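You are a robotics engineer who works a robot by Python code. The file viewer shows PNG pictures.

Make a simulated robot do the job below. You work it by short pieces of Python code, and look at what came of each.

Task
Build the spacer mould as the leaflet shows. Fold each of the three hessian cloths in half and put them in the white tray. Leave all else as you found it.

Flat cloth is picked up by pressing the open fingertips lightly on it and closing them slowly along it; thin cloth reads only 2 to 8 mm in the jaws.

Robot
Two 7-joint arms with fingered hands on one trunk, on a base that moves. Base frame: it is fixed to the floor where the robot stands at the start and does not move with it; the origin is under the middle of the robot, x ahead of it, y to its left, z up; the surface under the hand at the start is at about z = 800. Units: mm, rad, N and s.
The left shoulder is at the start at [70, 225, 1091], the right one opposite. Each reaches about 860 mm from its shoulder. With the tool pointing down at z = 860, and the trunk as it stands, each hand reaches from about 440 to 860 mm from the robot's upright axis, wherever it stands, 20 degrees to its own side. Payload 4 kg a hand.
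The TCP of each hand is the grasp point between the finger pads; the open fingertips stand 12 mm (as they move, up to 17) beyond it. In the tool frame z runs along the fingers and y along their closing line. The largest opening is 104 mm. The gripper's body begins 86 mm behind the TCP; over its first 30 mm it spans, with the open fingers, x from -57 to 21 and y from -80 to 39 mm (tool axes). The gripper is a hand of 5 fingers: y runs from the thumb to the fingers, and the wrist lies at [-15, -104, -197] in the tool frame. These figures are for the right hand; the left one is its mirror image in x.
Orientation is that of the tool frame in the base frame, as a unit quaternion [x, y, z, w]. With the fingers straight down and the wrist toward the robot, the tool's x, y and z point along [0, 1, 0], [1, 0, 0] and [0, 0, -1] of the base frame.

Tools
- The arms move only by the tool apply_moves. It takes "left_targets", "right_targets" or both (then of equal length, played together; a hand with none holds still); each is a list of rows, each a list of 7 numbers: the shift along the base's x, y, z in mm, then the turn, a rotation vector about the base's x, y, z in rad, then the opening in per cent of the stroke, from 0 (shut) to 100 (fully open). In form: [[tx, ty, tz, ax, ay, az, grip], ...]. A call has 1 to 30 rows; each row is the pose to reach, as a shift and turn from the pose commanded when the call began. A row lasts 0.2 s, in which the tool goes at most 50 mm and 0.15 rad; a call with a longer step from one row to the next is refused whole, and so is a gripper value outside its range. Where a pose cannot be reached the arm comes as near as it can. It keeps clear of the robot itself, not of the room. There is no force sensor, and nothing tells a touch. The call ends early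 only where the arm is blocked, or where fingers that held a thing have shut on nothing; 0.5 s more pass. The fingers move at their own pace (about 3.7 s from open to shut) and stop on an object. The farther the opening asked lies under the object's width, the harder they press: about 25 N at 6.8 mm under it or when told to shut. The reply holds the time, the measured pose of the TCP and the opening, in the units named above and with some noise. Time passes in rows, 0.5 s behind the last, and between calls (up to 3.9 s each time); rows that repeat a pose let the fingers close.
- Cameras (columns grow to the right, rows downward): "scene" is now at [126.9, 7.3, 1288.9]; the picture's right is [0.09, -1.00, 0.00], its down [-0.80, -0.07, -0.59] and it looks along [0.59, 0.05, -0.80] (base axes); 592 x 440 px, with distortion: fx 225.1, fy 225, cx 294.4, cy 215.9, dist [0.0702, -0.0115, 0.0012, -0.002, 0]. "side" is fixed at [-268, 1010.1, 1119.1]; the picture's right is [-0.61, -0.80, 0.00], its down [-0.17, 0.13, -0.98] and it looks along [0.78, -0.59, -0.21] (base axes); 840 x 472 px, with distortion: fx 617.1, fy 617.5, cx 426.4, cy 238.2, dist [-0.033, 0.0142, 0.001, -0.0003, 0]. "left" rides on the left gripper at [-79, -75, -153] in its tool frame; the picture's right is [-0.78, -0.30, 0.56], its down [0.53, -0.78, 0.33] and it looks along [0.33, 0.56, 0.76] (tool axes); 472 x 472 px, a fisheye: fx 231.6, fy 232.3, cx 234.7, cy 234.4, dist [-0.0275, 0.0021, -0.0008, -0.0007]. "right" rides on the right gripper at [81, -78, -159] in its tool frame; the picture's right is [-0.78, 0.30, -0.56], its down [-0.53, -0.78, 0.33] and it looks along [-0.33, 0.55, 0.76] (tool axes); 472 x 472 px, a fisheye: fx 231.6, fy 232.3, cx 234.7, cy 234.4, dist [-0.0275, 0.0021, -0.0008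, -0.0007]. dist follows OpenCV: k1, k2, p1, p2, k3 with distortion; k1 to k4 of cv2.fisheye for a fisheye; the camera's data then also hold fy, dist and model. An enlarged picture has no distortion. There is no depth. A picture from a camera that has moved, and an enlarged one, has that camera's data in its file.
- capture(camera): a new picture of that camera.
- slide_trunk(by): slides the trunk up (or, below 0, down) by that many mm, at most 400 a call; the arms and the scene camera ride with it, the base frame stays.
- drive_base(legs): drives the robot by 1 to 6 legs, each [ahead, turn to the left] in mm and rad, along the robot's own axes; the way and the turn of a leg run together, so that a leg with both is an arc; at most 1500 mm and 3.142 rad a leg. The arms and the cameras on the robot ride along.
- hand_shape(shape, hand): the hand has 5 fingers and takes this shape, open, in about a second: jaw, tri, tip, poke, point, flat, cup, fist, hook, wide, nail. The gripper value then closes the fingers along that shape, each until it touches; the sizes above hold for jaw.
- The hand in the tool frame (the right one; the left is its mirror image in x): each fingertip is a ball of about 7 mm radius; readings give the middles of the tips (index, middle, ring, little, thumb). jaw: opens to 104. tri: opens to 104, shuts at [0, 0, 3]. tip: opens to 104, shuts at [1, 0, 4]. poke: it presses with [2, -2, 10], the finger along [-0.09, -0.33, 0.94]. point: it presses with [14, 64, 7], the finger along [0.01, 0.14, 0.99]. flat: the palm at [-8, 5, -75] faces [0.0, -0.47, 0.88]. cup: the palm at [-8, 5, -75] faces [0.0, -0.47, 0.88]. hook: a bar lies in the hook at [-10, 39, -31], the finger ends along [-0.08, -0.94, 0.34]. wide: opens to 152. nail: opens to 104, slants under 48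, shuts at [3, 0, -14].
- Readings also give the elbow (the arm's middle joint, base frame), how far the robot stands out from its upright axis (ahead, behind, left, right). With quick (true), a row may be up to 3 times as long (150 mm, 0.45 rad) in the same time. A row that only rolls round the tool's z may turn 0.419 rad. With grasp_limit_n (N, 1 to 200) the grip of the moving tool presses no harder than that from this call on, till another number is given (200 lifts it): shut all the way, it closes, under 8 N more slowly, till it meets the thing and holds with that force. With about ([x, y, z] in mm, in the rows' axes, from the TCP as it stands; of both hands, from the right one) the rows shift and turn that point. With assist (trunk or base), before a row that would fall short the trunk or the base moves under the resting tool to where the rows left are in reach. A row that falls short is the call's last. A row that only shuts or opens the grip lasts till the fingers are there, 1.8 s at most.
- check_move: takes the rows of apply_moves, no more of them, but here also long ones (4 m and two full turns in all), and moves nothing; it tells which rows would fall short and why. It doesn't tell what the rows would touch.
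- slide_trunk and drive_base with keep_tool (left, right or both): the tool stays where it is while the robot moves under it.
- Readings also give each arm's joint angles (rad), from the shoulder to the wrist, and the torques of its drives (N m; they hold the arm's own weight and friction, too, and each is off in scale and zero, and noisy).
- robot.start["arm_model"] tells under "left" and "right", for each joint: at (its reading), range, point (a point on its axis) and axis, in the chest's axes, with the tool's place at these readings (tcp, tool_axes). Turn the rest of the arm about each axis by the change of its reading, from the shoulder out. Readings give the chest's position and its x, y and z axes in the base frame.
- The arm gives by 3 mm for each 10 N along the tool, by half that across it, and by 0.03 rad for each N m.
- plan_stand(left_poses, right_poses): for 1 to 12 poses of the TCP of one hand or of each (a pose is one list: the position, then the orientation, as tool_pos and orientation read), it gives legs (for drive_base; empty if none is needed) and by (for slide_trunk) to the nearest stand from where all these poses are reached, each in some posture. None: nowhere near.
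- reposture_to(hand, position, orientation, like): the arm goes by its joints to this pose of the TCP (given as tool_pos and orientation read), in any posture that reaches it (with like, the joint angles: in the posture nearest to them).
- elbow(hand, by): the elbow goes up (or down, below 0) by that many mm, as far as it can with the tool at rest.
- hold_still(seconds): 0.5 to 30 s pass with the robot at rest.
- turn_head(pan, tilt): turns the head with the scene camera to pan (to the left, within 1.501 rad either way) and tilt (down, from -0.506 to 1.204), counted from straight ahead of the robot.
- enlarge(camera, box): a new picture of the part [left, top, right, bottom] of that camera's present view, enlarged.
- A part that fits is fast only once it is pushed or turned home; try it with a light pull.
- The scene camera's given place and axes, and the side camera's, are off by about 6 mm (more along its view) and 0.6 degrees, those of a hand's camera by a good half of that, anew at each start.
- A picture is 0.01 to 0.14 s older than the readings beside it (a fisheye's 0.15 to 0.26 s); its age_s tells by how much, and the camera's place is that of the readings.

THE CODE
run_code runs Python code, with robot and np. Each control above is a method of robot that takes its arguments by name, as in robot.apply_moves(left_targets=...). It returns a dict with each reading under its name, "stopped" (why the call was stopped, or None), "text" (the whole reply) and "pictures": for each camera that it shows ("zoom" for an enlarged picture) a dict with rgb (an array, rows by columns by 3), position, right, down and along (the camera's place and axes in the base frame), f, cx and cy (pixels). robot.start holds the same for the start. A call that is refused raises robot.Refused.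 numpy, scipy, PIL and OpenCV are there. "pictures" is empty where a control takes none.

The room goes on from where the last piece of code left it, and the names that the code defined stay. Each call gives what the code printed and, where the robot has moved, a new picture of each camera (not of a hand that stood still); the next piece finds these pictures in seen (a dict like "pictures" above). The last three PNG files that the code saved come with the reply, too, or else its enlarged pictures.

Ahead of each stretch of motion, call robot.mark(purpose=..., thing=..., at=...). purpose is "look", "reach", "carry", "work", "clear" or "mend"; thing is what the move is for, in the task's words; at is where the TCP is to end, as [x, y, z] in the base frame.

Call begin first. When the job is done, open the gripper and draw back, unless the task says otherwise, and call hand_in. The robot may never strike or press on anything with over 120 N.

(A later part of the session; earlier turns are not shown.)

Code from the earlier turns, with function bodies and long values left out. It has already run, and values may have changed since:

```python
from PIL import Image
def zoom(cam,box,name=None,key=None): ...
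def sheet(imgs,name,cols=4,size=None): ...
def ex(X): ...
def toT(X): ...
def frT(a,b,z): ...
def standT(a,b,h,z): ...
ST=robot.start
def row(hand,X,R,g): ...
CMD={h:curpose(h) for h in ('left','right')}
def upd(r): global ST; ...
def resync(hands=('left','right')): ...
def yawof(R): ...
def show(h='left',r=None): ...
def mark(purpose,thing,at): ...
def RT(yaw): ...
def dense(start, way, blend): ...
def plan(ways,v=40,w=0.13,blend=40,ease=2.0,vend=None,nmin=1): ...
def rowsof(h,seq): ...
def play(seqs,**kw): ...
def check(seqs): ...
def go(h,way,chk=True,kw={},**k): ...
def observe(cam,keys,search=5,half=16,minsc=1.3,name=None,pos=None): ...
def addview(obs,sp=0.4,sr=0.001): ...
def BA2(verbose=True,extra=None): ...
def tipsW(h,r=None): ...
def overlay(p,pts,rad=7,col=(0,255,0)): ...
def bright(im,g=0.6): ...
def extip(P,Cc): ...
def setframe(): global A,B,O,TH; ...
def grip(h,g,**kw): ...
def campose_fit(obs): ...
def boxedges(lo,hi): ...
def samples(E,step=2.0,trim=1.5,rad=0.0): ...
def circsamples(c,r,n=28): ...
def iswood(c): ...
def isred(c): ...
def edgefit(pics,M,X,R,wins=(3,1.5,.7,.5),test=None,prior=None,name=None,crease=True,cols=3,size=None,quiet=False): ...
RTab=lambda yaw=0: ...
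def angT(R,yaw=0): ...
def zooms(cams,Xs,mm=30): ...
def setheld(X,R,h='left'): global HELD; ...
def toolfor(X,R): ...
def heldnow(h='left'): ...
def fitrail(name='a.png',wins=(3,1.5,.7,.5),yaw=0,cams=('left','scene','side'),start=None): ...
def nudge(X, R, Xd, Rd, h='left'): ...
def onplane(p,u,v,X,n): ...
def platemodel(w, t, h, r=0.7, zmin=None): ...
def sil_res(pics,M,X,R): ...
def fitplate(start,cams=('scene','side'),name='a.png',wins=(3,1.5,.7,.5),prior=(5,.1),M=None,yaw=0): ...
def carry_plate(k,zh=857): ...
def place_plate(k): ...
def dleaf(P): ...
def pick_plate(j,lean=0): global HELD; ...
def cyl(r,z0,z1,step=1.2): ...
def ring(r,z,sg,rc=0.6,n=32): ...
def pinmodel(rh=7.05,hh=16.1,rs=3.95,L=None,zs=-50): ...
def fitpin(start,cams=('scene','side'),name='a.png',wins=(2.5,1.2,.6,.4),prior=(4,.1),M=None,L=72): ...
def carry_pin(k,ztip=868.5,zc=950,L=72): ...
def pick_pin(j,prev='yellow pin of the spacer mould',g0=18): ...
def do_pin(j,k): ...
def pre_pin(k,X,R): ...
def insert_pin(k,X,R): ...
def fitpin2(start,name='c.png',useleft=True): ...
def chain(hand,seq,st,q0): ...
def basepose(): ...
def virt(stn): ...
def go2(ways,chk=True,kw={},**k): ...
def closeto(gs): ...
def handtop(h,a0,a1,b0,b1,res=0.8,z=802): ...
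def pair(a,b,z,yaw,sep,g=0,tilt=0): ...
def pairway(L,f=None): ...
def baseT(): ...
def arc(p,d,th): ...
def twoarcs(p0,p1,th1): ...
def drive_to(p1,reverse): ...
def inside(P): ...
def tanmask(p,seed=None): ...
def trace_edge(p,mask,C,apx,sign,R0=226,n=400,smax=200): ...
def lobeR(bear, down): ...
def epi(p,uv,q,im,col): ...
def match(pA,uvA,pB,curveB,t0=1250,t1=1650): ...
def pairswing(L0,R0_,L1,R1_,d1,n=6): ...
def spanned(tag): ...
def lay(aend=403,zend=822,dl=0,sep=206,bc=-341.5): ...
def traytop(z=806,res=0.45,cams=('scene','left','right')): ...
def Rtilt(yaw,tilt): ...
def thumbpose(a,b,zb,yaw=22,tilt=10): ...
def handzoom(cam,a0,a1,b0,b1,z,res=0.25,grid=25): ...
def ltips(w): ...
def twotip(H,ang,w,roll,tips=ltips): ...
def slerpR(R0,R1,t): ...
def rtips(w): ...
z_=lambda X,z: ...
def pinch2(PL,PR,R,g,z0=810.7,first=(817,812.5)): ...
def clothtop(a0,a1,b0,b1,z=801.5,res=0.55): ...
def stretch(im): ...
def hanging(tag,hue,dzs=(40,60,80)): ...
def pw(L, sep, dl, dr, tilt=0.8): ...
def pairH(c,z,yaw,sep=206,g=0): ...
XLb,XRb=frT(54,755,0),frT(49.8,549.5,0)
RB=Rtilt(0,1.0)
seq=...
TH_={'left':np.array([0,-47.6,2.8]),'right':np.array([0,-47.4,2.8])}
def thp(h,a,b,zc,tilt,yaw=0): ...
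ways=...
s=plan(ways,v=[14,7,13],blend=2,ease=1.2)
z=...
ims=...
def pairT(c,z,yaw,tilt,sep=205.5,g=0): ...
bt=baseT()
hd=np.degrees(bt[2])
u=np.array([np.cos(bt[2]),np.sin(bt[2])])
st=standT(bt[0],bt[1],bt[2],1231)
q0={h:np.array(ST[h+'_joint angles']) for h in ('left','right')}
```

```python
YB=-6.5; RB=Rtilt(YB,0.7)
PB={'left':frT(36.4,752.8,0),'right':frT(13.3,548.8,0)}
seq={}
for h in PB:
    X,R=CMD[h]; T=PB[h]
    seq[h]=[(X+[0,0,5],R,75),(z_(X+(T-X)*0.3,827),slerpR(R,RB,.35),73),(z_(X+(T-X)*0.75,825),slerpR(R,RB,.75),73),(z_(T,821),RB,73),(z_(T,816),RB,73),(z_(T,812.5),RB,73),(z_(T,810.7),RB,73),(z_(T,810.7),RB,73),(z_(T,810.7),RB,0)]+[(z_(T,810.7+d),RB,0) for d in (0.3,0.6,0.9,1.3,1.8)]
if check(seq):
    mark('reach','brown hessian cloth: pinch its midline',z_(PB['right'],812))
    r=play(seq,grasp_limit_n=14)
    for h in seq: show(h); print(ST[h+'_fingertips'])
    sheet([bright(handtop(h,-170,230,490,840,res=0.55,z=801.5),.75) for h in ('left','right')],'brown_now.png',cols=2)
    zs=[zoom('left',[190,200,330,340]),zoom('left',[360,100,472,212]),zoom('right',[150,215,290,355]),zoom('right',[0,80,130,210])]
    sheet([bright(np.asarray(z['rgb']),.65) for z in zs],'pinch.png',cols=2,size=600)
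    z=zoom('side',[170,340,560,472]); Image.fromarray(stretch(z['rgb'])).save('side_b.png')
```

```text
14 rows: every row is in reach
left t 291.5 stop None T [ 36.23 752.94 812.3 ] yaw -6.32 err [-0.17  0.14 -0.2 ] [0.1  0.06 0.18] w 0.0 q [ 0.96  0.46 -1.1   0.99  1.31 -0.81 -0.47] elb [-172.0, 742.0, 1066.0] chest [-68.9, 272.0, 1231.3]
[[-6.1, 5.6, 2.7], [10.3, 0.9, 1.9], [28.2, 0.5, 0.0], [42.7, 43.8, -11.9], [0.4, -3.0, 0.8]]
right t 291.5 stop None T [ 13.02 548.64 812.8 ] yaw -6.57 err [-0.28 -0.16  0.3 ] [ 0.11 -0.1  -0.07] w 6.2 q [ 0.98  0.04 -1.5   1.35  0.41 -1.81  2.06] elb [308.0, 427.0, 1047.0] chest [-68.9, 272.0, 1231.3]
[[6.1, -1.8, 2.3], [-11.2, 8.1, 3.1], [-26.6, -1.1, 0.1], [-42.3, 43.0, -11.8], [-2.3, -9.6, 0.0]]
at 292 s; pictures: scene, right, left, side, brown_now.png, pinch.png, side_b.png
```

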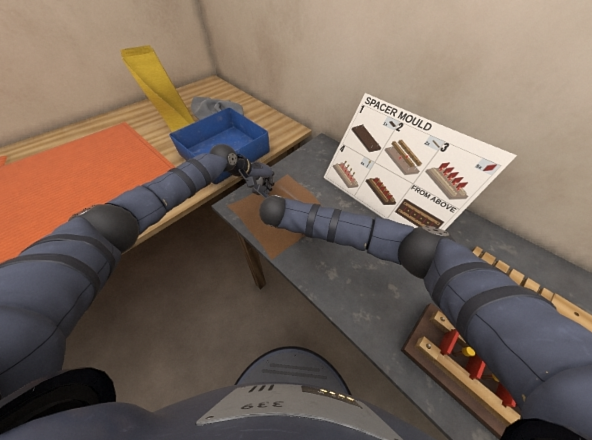

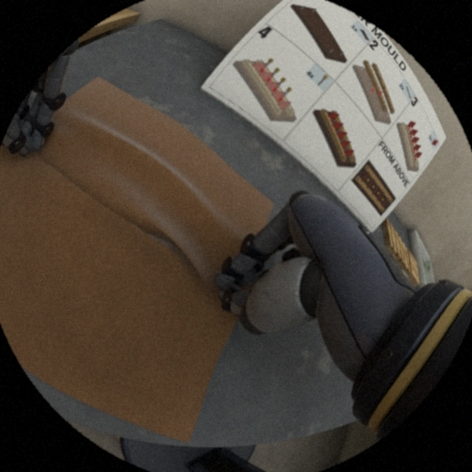

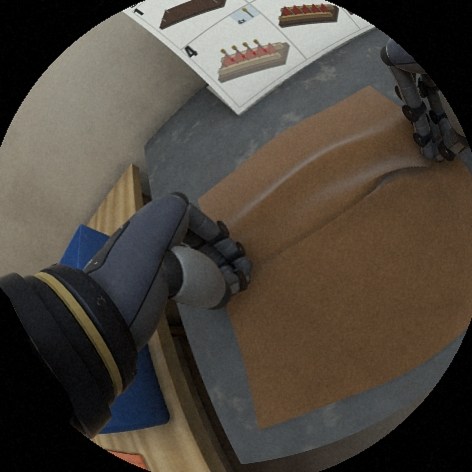

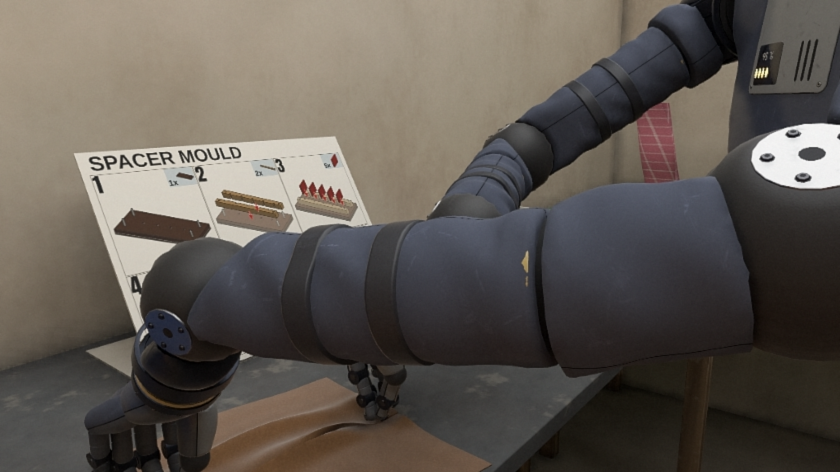

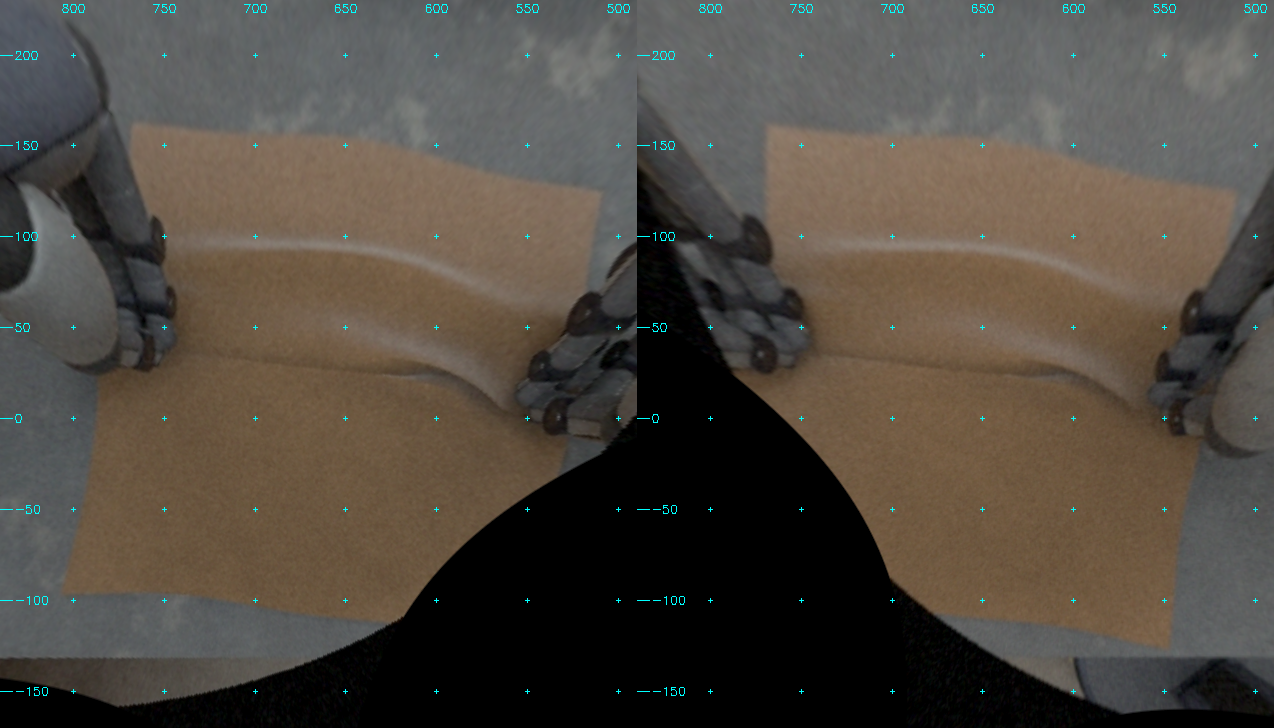

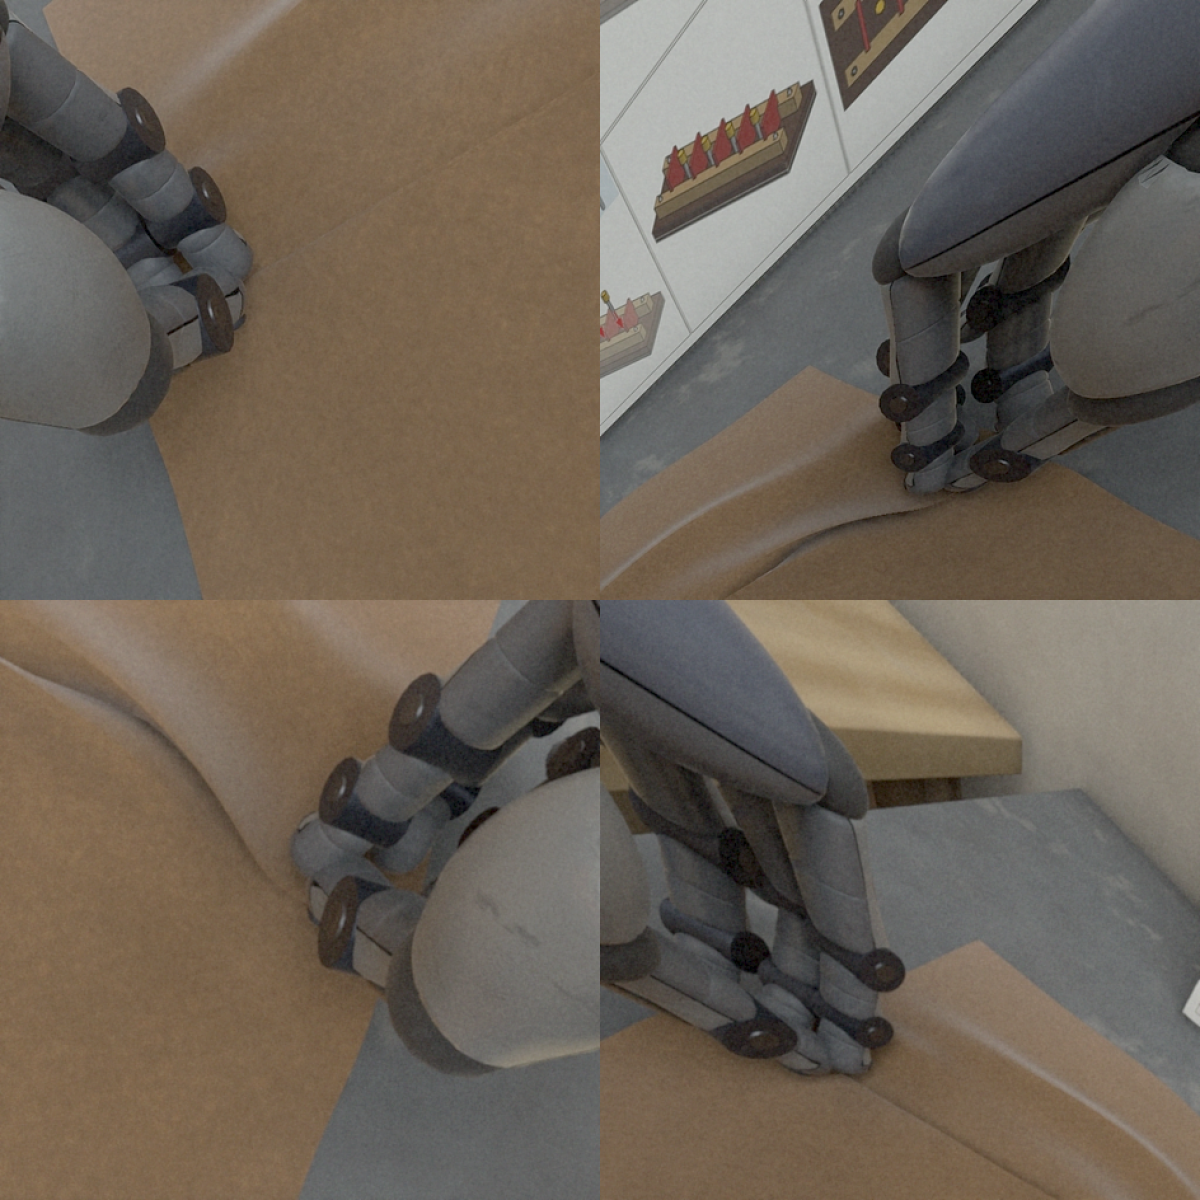

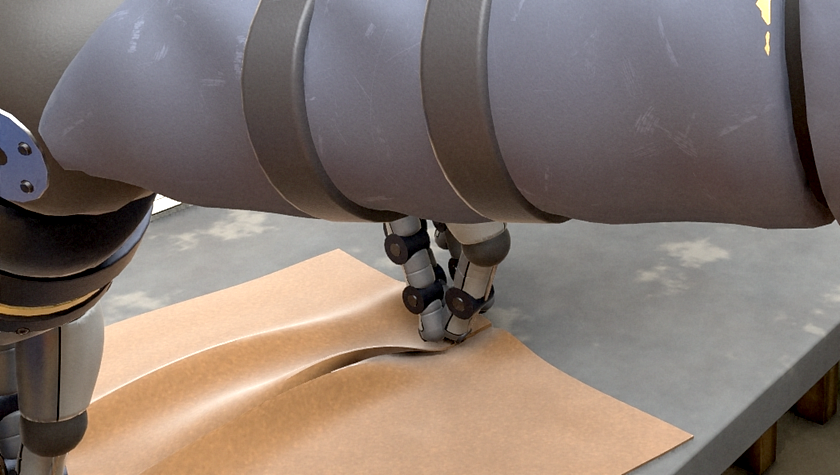

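```python
TH_={'left':np.array([0,-46.0,2.8]),'right':np.array([0,-46.0,2.8])}
def thp(h,a,b,zc,tilt,yaw=YB,g=73):
    R=Rtilt(yaw,tilt); return (frT(a,b,zc)-R@TH_[h],R,g)
st_={'left':(5.1,756.4),'right':(-20,552.6)}; en_={'left':(-38.6,761.4),'right':(-68.7,558.1)}
seq={}
for h in st_:
    X,R=CMD[h]; X1,R1,_=thp(h,*st_[h],832,13)
    s=[(X+[0,0,2],R,6),(X+[0,0,9],R,11),(X+[0,0,19],R,73)]
    X0=X+[0,0,19]
    s+=[(X0+(X1-X0)*t,slerpR(R,R1,t),73) for t in np.linspace(0,1,8)[1:]]
    s+=[thp(h,*st_[h],z,13) for z in (828,822,816,811,808.1)]
    p0,p1=np.array(st_[h]),np.array(en_[h])
    s+=[thp(h,*(p0+(p1-p0)*t),808.1,13-4*t) for t in (0.08,0.28,0.52,0.76,0.93,1)]
    seq[h]=s
if check(seq):
    mark('mend','brown hessian cloth: smooth it flat',seq['right'][-1][0])
    r=play(seq)
    for h in seq: show(h); print(ST[h+'_fingertips'],toT(tipsW(h)[4]))
    sheet([bright(handtop(h,-190,210,490,840,res=0.55,z=801.5),.75) for h in ('left','right')],'brown_now.png',cols=2)
    z=zoom('side',[170,340,560,472]); Image.fromarray(stretch(z['rgb'])).save('side_b.png')
```

```text
21 rows: every row is in reach
left t 296.2 stop None T [  6.99 755.79 819.7 ] yaw -6.28 err [ 0.88 -0.51  1.64] [-0.11  0.04  0.2 ] w 77.8 q [ 0.85  0.62 -1.03  1.2   1.39 -0.68 -0.52] elb [-232.0, 737.0, 1054.0] chest [-68.4, 271.7, 1230.8]
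[[-5.8, 45.3, 4.6], [11.3, 45.2, 3.9], [28.4, 46.3, 0.2], [41.4, 45.1, -13.0], [-0.5, -45.9, 2.6]] [-37.73 760.21 810.  ]
right t 296.2 stop None T [-23.68 552.69 819.2 ] yaw -6.80 err [ 0.31 -0.31  1.14] [ 0.26 -0.09 -0.26] w 75.3 q [ 0.96 -0.07 -1.58  1.33  0.31 -1.94  2.14] elb [274.0, 443.0, 1042.0] chest [-68.4, 271.7, 1230.8]
[[5.7, 44.2, 4.3], [-11.7, 45.1, 4.0], [-27.6, 46.1, 0.1], [-41.6, 45.1, -12.8], [0.1, -45.3, 3.1]] [-67.59 558.04 808.95]
at 296 s; pictures: scene, right, left, side, brown_now.png, side_b.png
```

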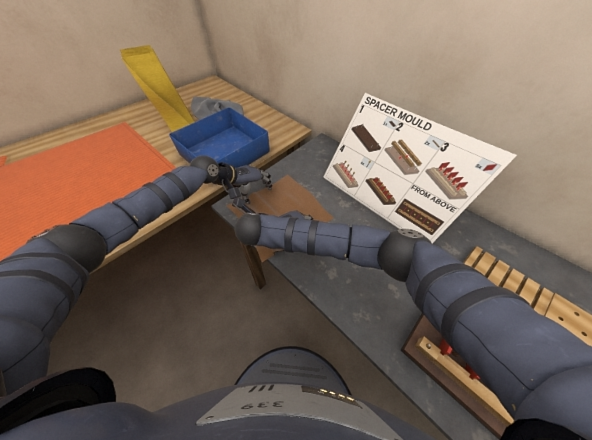

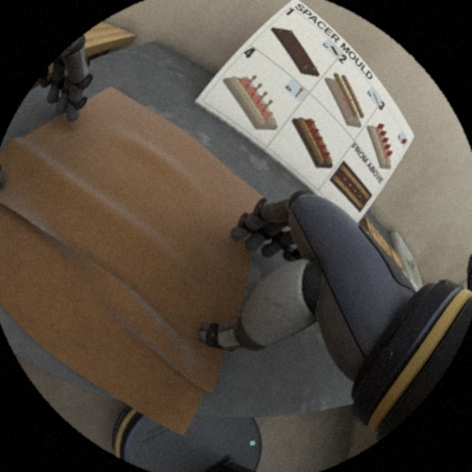

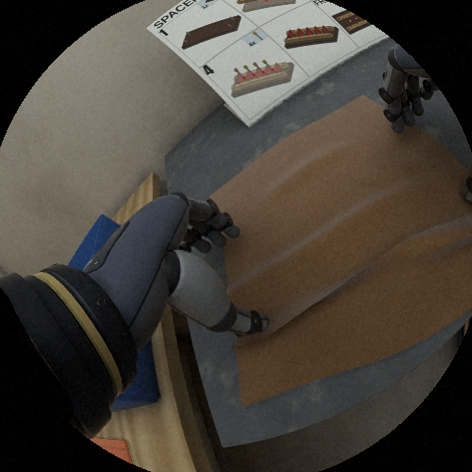

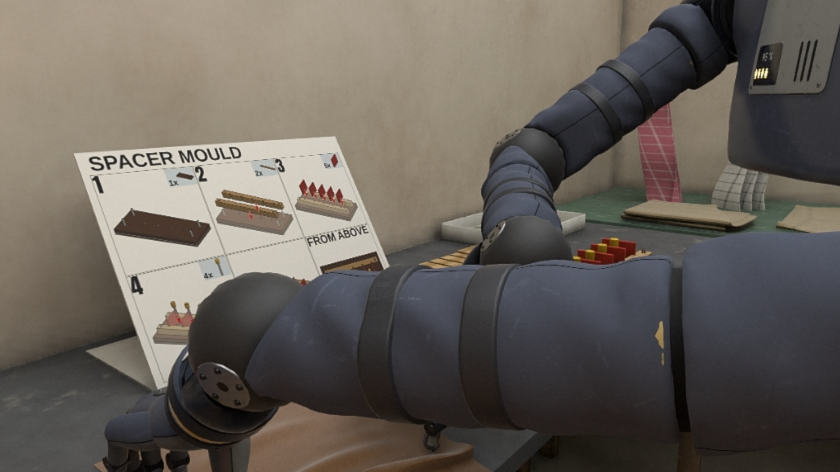

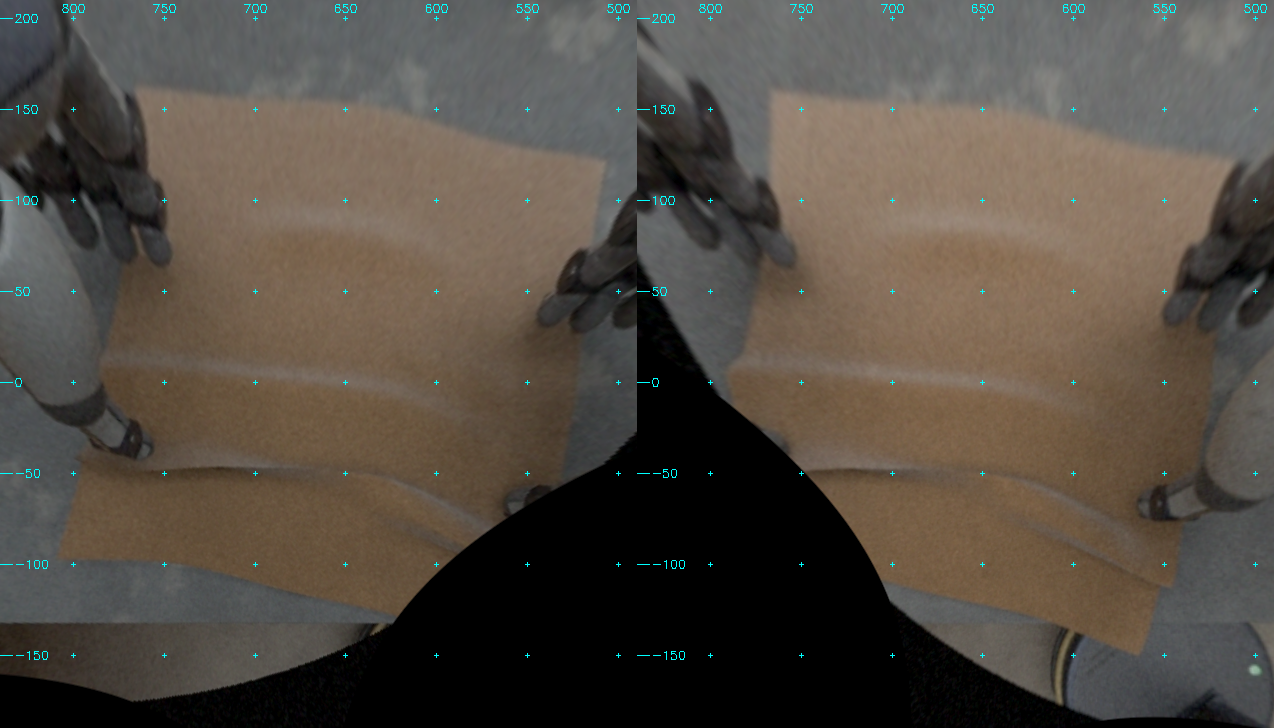

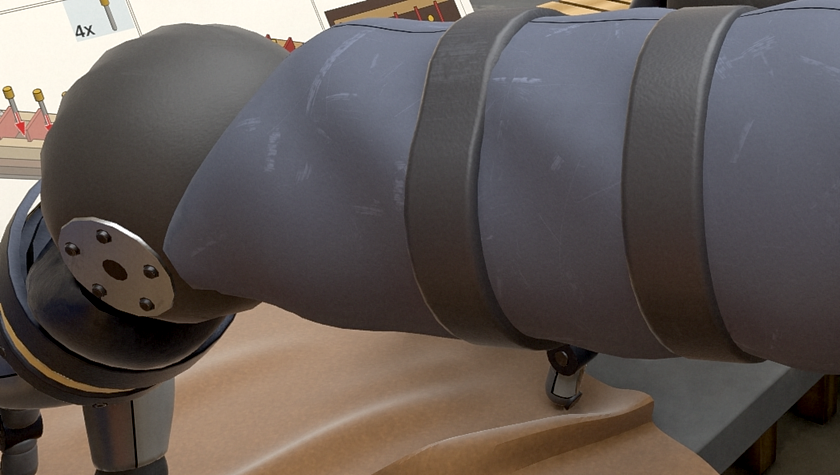

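```python
PB={'left':frT(7.2,755.8,0),'right':frT(-23.6,552.8,0)}
ZT={'left':(811.95,-0.2),'right':(811.65,0.2)}
seq={}
for h in PB:
    X,R=CMD[h]; z0,tl=ZT[h]; R1=Rtilt(YB,tl); X1=z_(PB[h],z0)
    s=[(X+(X1-X)*t+[0,0,0.3*(1-t)],slerpR(R,R1,t),73) for t in (0.35,0.75,0.94,1)]
    s+=[(X1+[0,0,0.04*(k+1)],R1,g) for k,g in enumerate((69.4,65.8,62.2,58.6,55))]
    seq[h]=s
mark('work','brown hessian cloth: pinch its midline',seq['right'][-1][0])
r=play(seq,grasp_limit_n=14)
def look_pinch():
    for h in ('left','right'): show(h); print(ST[h+'_fingertips'])
    sheet([bright(handtop(h,-190,210,490,840,res=0.55,z=801.5),.75) for h in ('left','right')],'brown_now.png',cols=2)
    zs=[zoom('left',[170,170,350,350]),zoom('left',[340,80,472,212]),zoom('right',[130,185,310,365]),zoom('right',[0,70,140,210])]
    sheet([bright(np.asarray(z['rgb']),.65) for z in zs],'pinch.png',cols=2,size=560)
    z=zoom('side',[170,340,560,472]); Image.fromarray(stretch(z['rgb'])).save('side_b.png')
look_pinch()
```

```text
STOPPED stopped in row 9 (left hand): the held thing left the tool; the commanded pose is now the measured one
time_s: 299.9
left_tool_pos: [163.1, 903.9, 812.7]
left_orientation: [0.647, 0.763, 0.0, -0.001]
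left_gripper_width: 54.3
left_shape: jaw
left_fingertips: [[-6.3, 36.4, 4.3], [11.0, 35.2, 3.3], [27.0, 35.9, -0.3], [43.2, 37.4, -12.0], [0.5, -35.7, 2.6]]
left_joint angles: [0.932, 0.553, -1.101, 1.115, 1.307, -0.82, -0.436]
left_joint torques: [15.02, 2.8, 6.13, 3.61, 0.33, 0.85, 0.05]
left_elbow: [-204.0, 745.0, 1065.0]
right_tool_pos: [190.0, 700.1, 812.1]
right_orientation: [0.646, 0.763, 0.002, 0.003]
right_gripper_width: 36.5
right_shape: jaw
right_fingertips: [[6.6, 23.5, 2.9], [-11.2, 26
left t 299.9 stop stopped in row 9 (left hand): the held thing left the tool; the commanded pose is now the measured one T [  6.23 755.7  812.7 ] yaw -6.57 err [0. 0. 0.] [0. 0. 0.] w 54.3 q [ 0.93  0.55 -1.1   1.11  1.31 -0.82 -0.44] elb [-204.0, 745.0, 1065.0] chest [-69.5, 271.6, 1231.2]
[[-6.3, 36.4, 4.3], [11.0, 35.2, 3.3], [27.0, 35.9, -0.3], [43.2, 37.4, -12.0], [0.5, -35.7, 2.6]]
right t 299.9 stop stopped in row 9 (left hand): the held thing left the tool; the commanded pose is now the measured one T [-23.99 552.36 812.1 ] yaw -6.48 err [0. 0. 0.] [0. 0. 0.] w 36.5 q [ 0.96 -0.02 -1.52  1.36  0.41 -1.86  2.1 ] elb [290.0, 434.0, 1042.0] chest [-69.5, 271.6, 1231.2]
[[6.6, 23.5, 2.9], [-11.2, 26.6, 3.4], [-27.8, 22.4, -0.1], [-42.4, 24.5, -11.9], [0.5, -21.8, 2.2]]
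at 300 s; pictures: scene, right, left, side, brown_now.png, pinch.png, side_b.png
```

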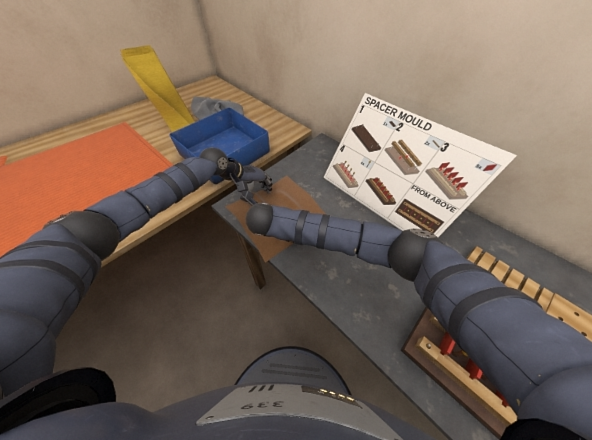

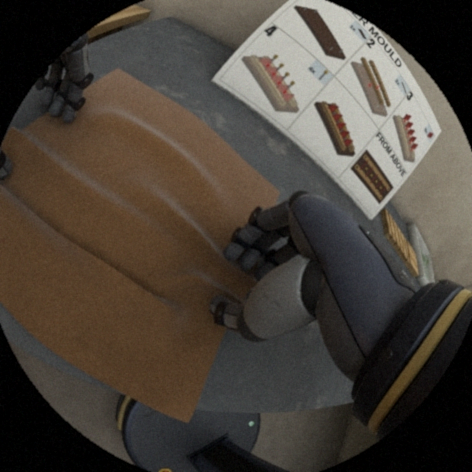

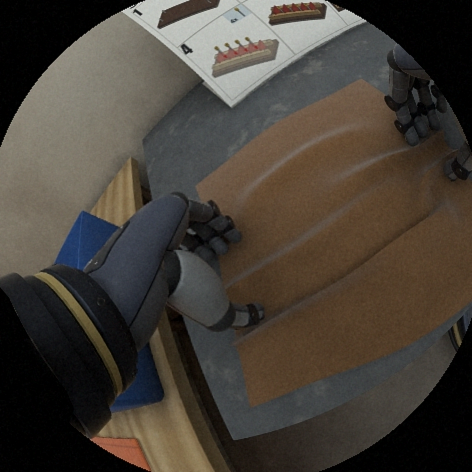

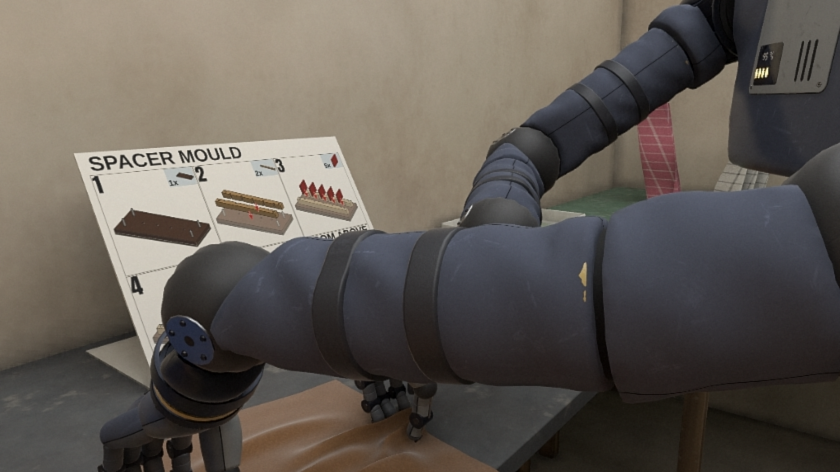

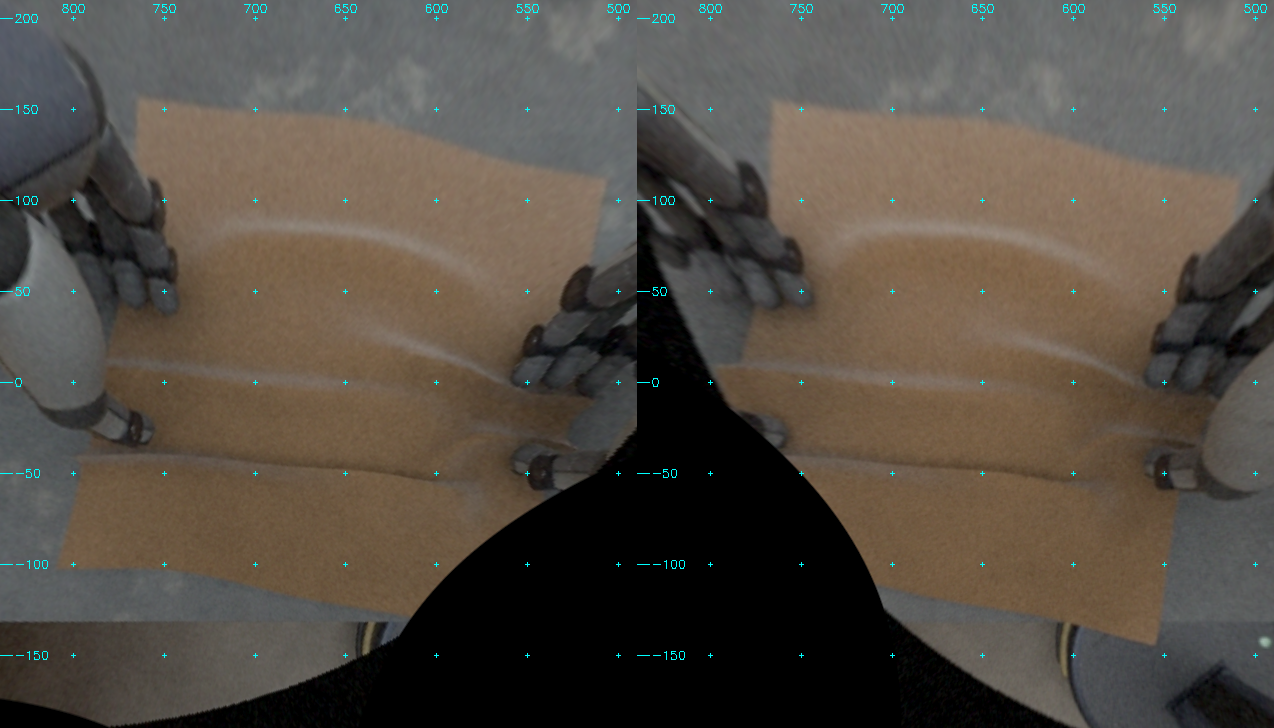

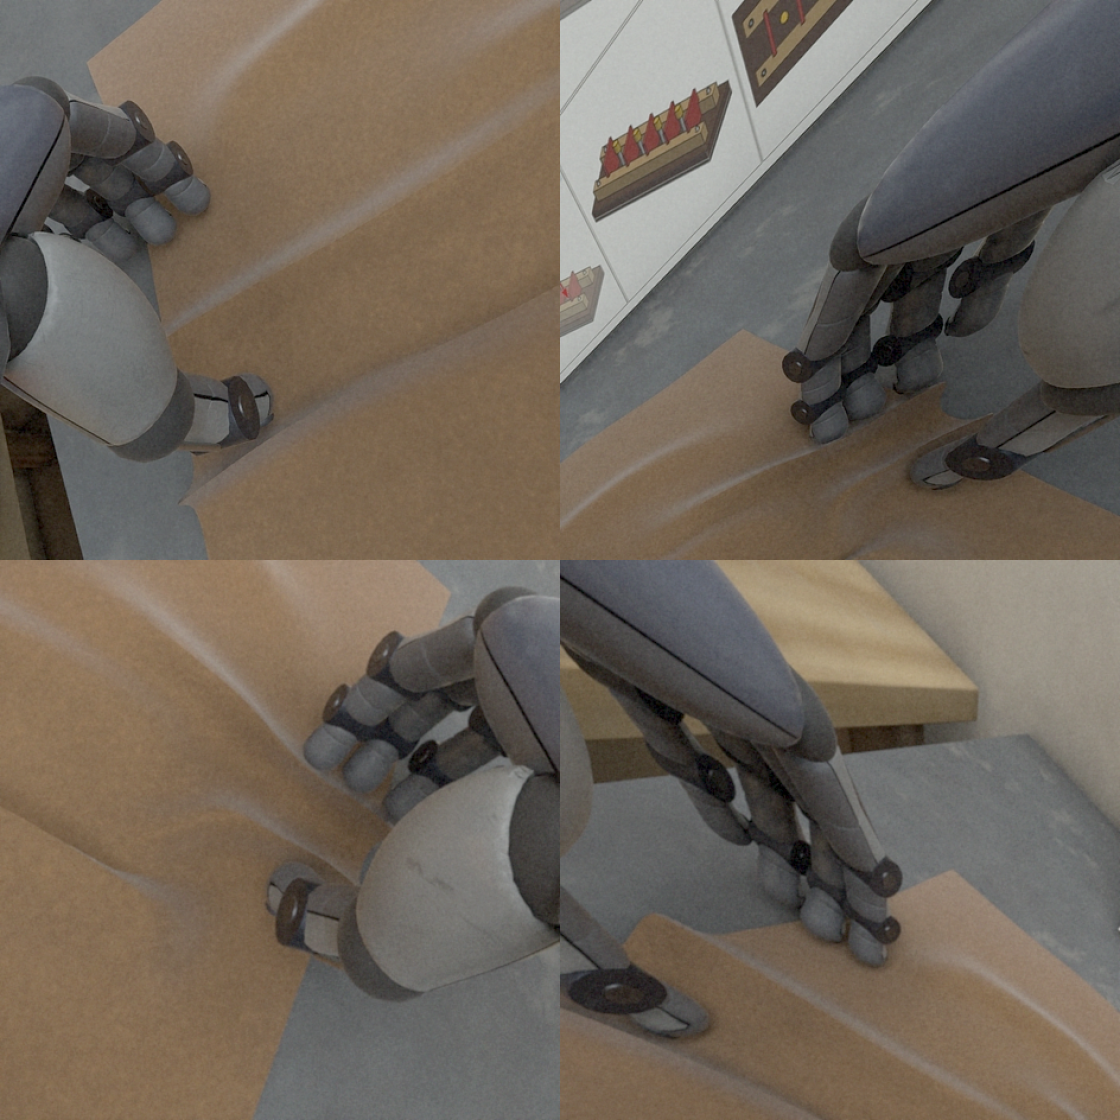

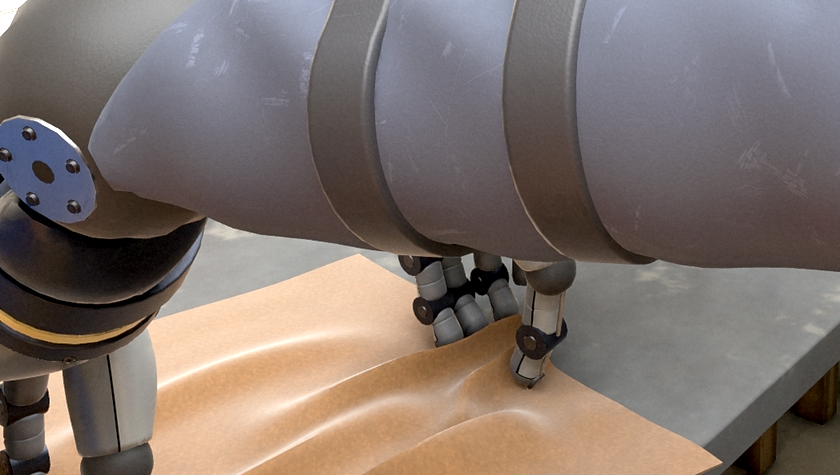

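```python
PB={'left':frT(6.5,755.7,0),'right':frT(-23.8,552.6,0)}
ZT={'left':(811.6,0.0),'right':(811.35,0.0)}
G0={'left':52,'right':35}; G1={'left':27,'right':17}
seq={}
for h in PB:
    z0,tl=ZT[h]; R1=Rtilt(YB,tl); X1=z_(PB[h],z0)
    s=[(X1,R1,G0[h])]+[(X1+[0,0,0.02*k],R1,g) for k,g in enumerate(np.linspace(G0[h],G1[h],7)[1:])]
    seq[h]=s
r=play(seq,grasp_limit_n=14)
look_pinch()
```

```text
left t 330.6 stop None T [  7.33 755.9  812.9 ] yaw -6.57 err [0.83 0.2  1.2 ] [ 0.25 -0.06 -0.07] w 57.2 q [ 0.93  0.55 -1.1   1.11  1.31 -0.82 -0.44] elb [-204.0, 745.0, 1065.0] chest [-68.9, 271.5, 1231.2]
[[-5.9, 35.5, 4.1], [10.9, 35.9, 3.4], [27.0, 35.9, -0.3], [43.2, 37.4, -12.0], [0.5, -35.7, 2.6]]
right t 330.6 stop None T [-23.26 552.36 812.1 ] yaw -6.32 err [ 0.54 -0.24  0.65] [ 0.25 -0.06  0.18] w 13.2 q [ 0.95 -0.01 -1.51  1.36  0.41 -1.85  2.1 ] elb [291.0, 433.0, 1042.0] chest [-68.9, 271.5, 1231.2]
[[6.2, 12.2, 3.5], [-10.8, 13.8, 3.9], [-28.0, 7.1, 0.1], [-43.3, 8.9, -12.0], [1.1, -12.8, 3.6]]
at 331 s; pictures: scene, right, side, brown_now.png, pinch.png, side_b.png
```

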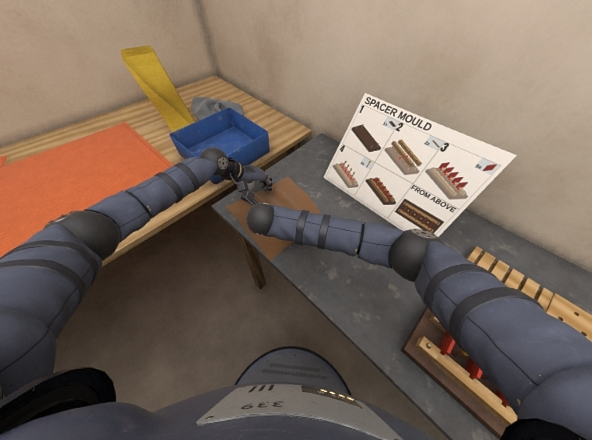

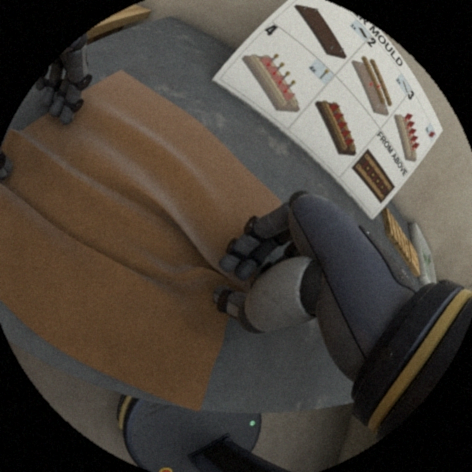

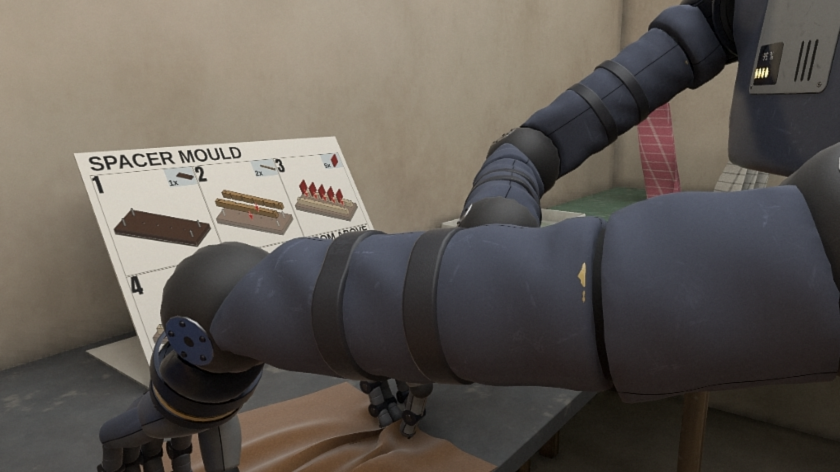

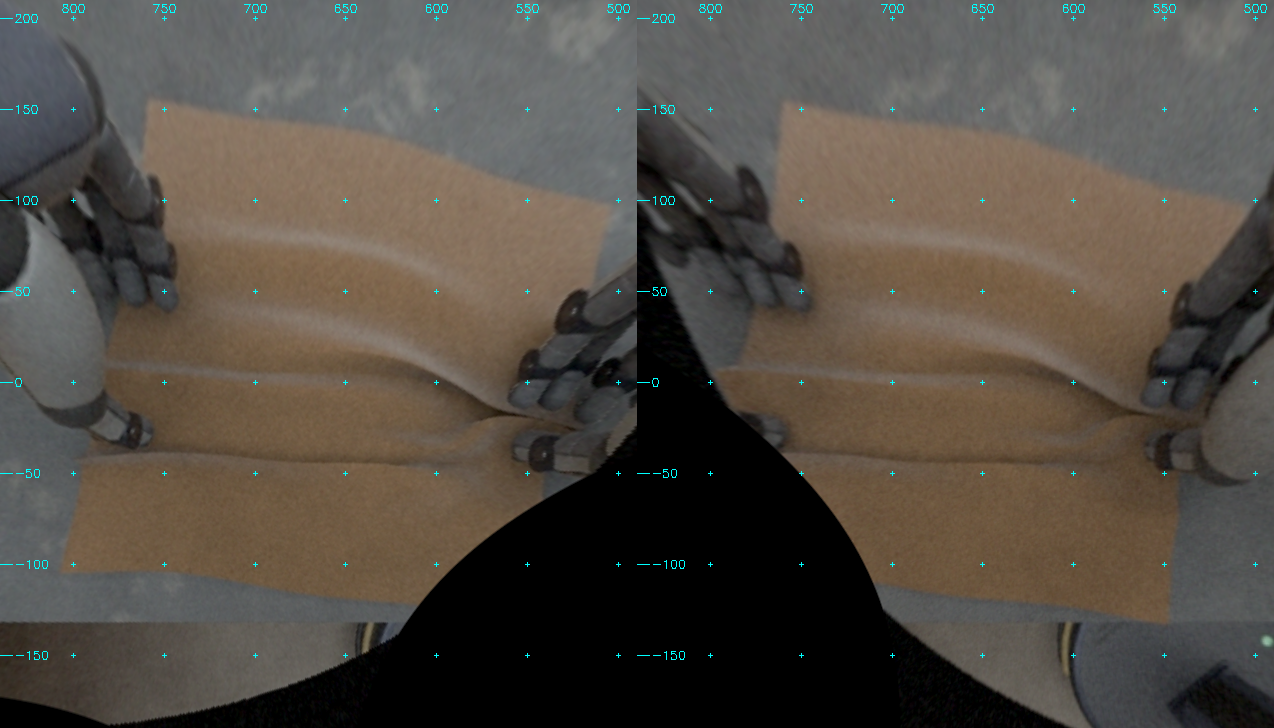

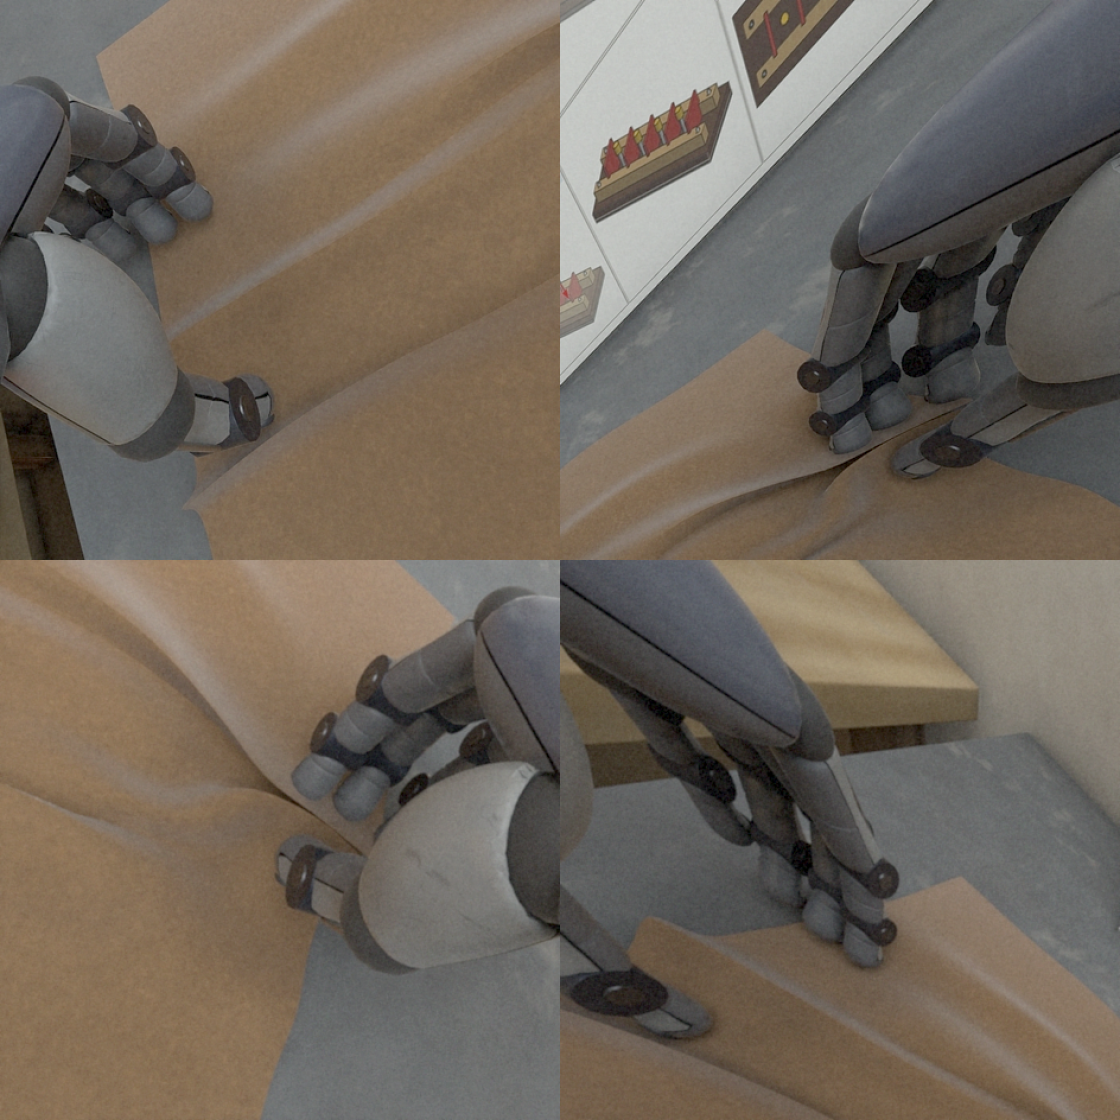

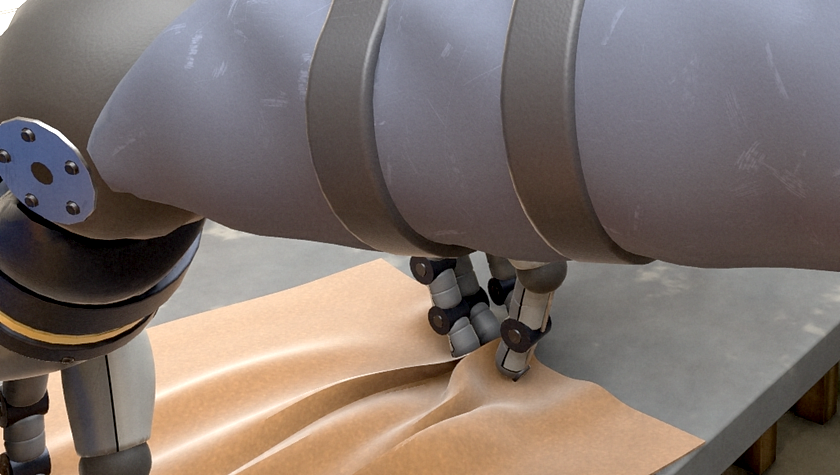

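```python
print(r['text'])
z=zoom('side',[330,370,480,460]); Image.fromarray(stretch(z['rgb'])).save('side_b.png')
zs=[zoom('left',[390,115,472,197]),zoom('right',[180,240,270,330]),zoom('scene',[225,165,285,225]),zoom('scene',[280,200,340,260])]
sheet([stretch(z['rgb']) for z in zs],'pinch.png',cols=2,size=560)
```

```text
time_s: 330.6
left_tool_pos: [164.1, 904.4, 812.9]
left_orientation: [0.647, 0.763, 0.002, -0.001]
left_gripper_width: 57.2
left_shape: jaw
left_fingertips: [[-5.9, 35.5, 4.1], [10.9, 35.9, 3.4], [27.0, 35.9, -0.3], [43.2, 37.4, -12.0], [0.5, -35.7, 2.6]]
left_joint angles: [0.932, 0.552, -1.1, 1.115, 1.307, -0.819, -0.438]
left_joint torques: [14.54, 3.93, 5.5, 3.36, 0.26, 0.35, 0.03]
left_elbow: [-204.0, 745.0, 1065.0]
right_tool_pos: [190.7, 700.3, 812.1]
right_orientation: [0.645, 0.764, 0.002, -0.001]
right_gripper_width: 13.2
right_shape: jaw
right_fingertips: [[6.2, 12.2, 3.5], [-10.8, 13.8, 3.9], [-28.0, 7.1, 0.1], [-43.3, 8.9, -12.0], [1.1, -12.8, 3.6]]
right_joint angles: [0.955, -0.012, -1.515, 1.361, 0.407, -1.855, 2.105]
right_joint torques: [14.62, -5.39, 6.24, 4.48, -0.09, -0.24, -0.07]
right_elbow: [291.0, 433.0, 1042.0]
left joints allow a turn about the tool's z of: [0.698, -2.269]
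right joints allow a turn about the tool's z of: [1.047, -1.92]
trunk travel left (down, up): [-726.0, 214.0]
robot x, y, heading: [-68.9, 269.8, 0.95]
stands out: [720.0, 270.0, 460.0, 310.0]
chest position: [-68.9, 271.5, 1231.2]
chest axes: [[0.5769, 0.8168, 0.0003], [-0.8168, 0.5769, 0.0002], [0.0, -0.0004, 1.0]]
head pan, tilt: [0.089, 0.935]
at 331 s; pictures: side_b.png, pinch.png
```

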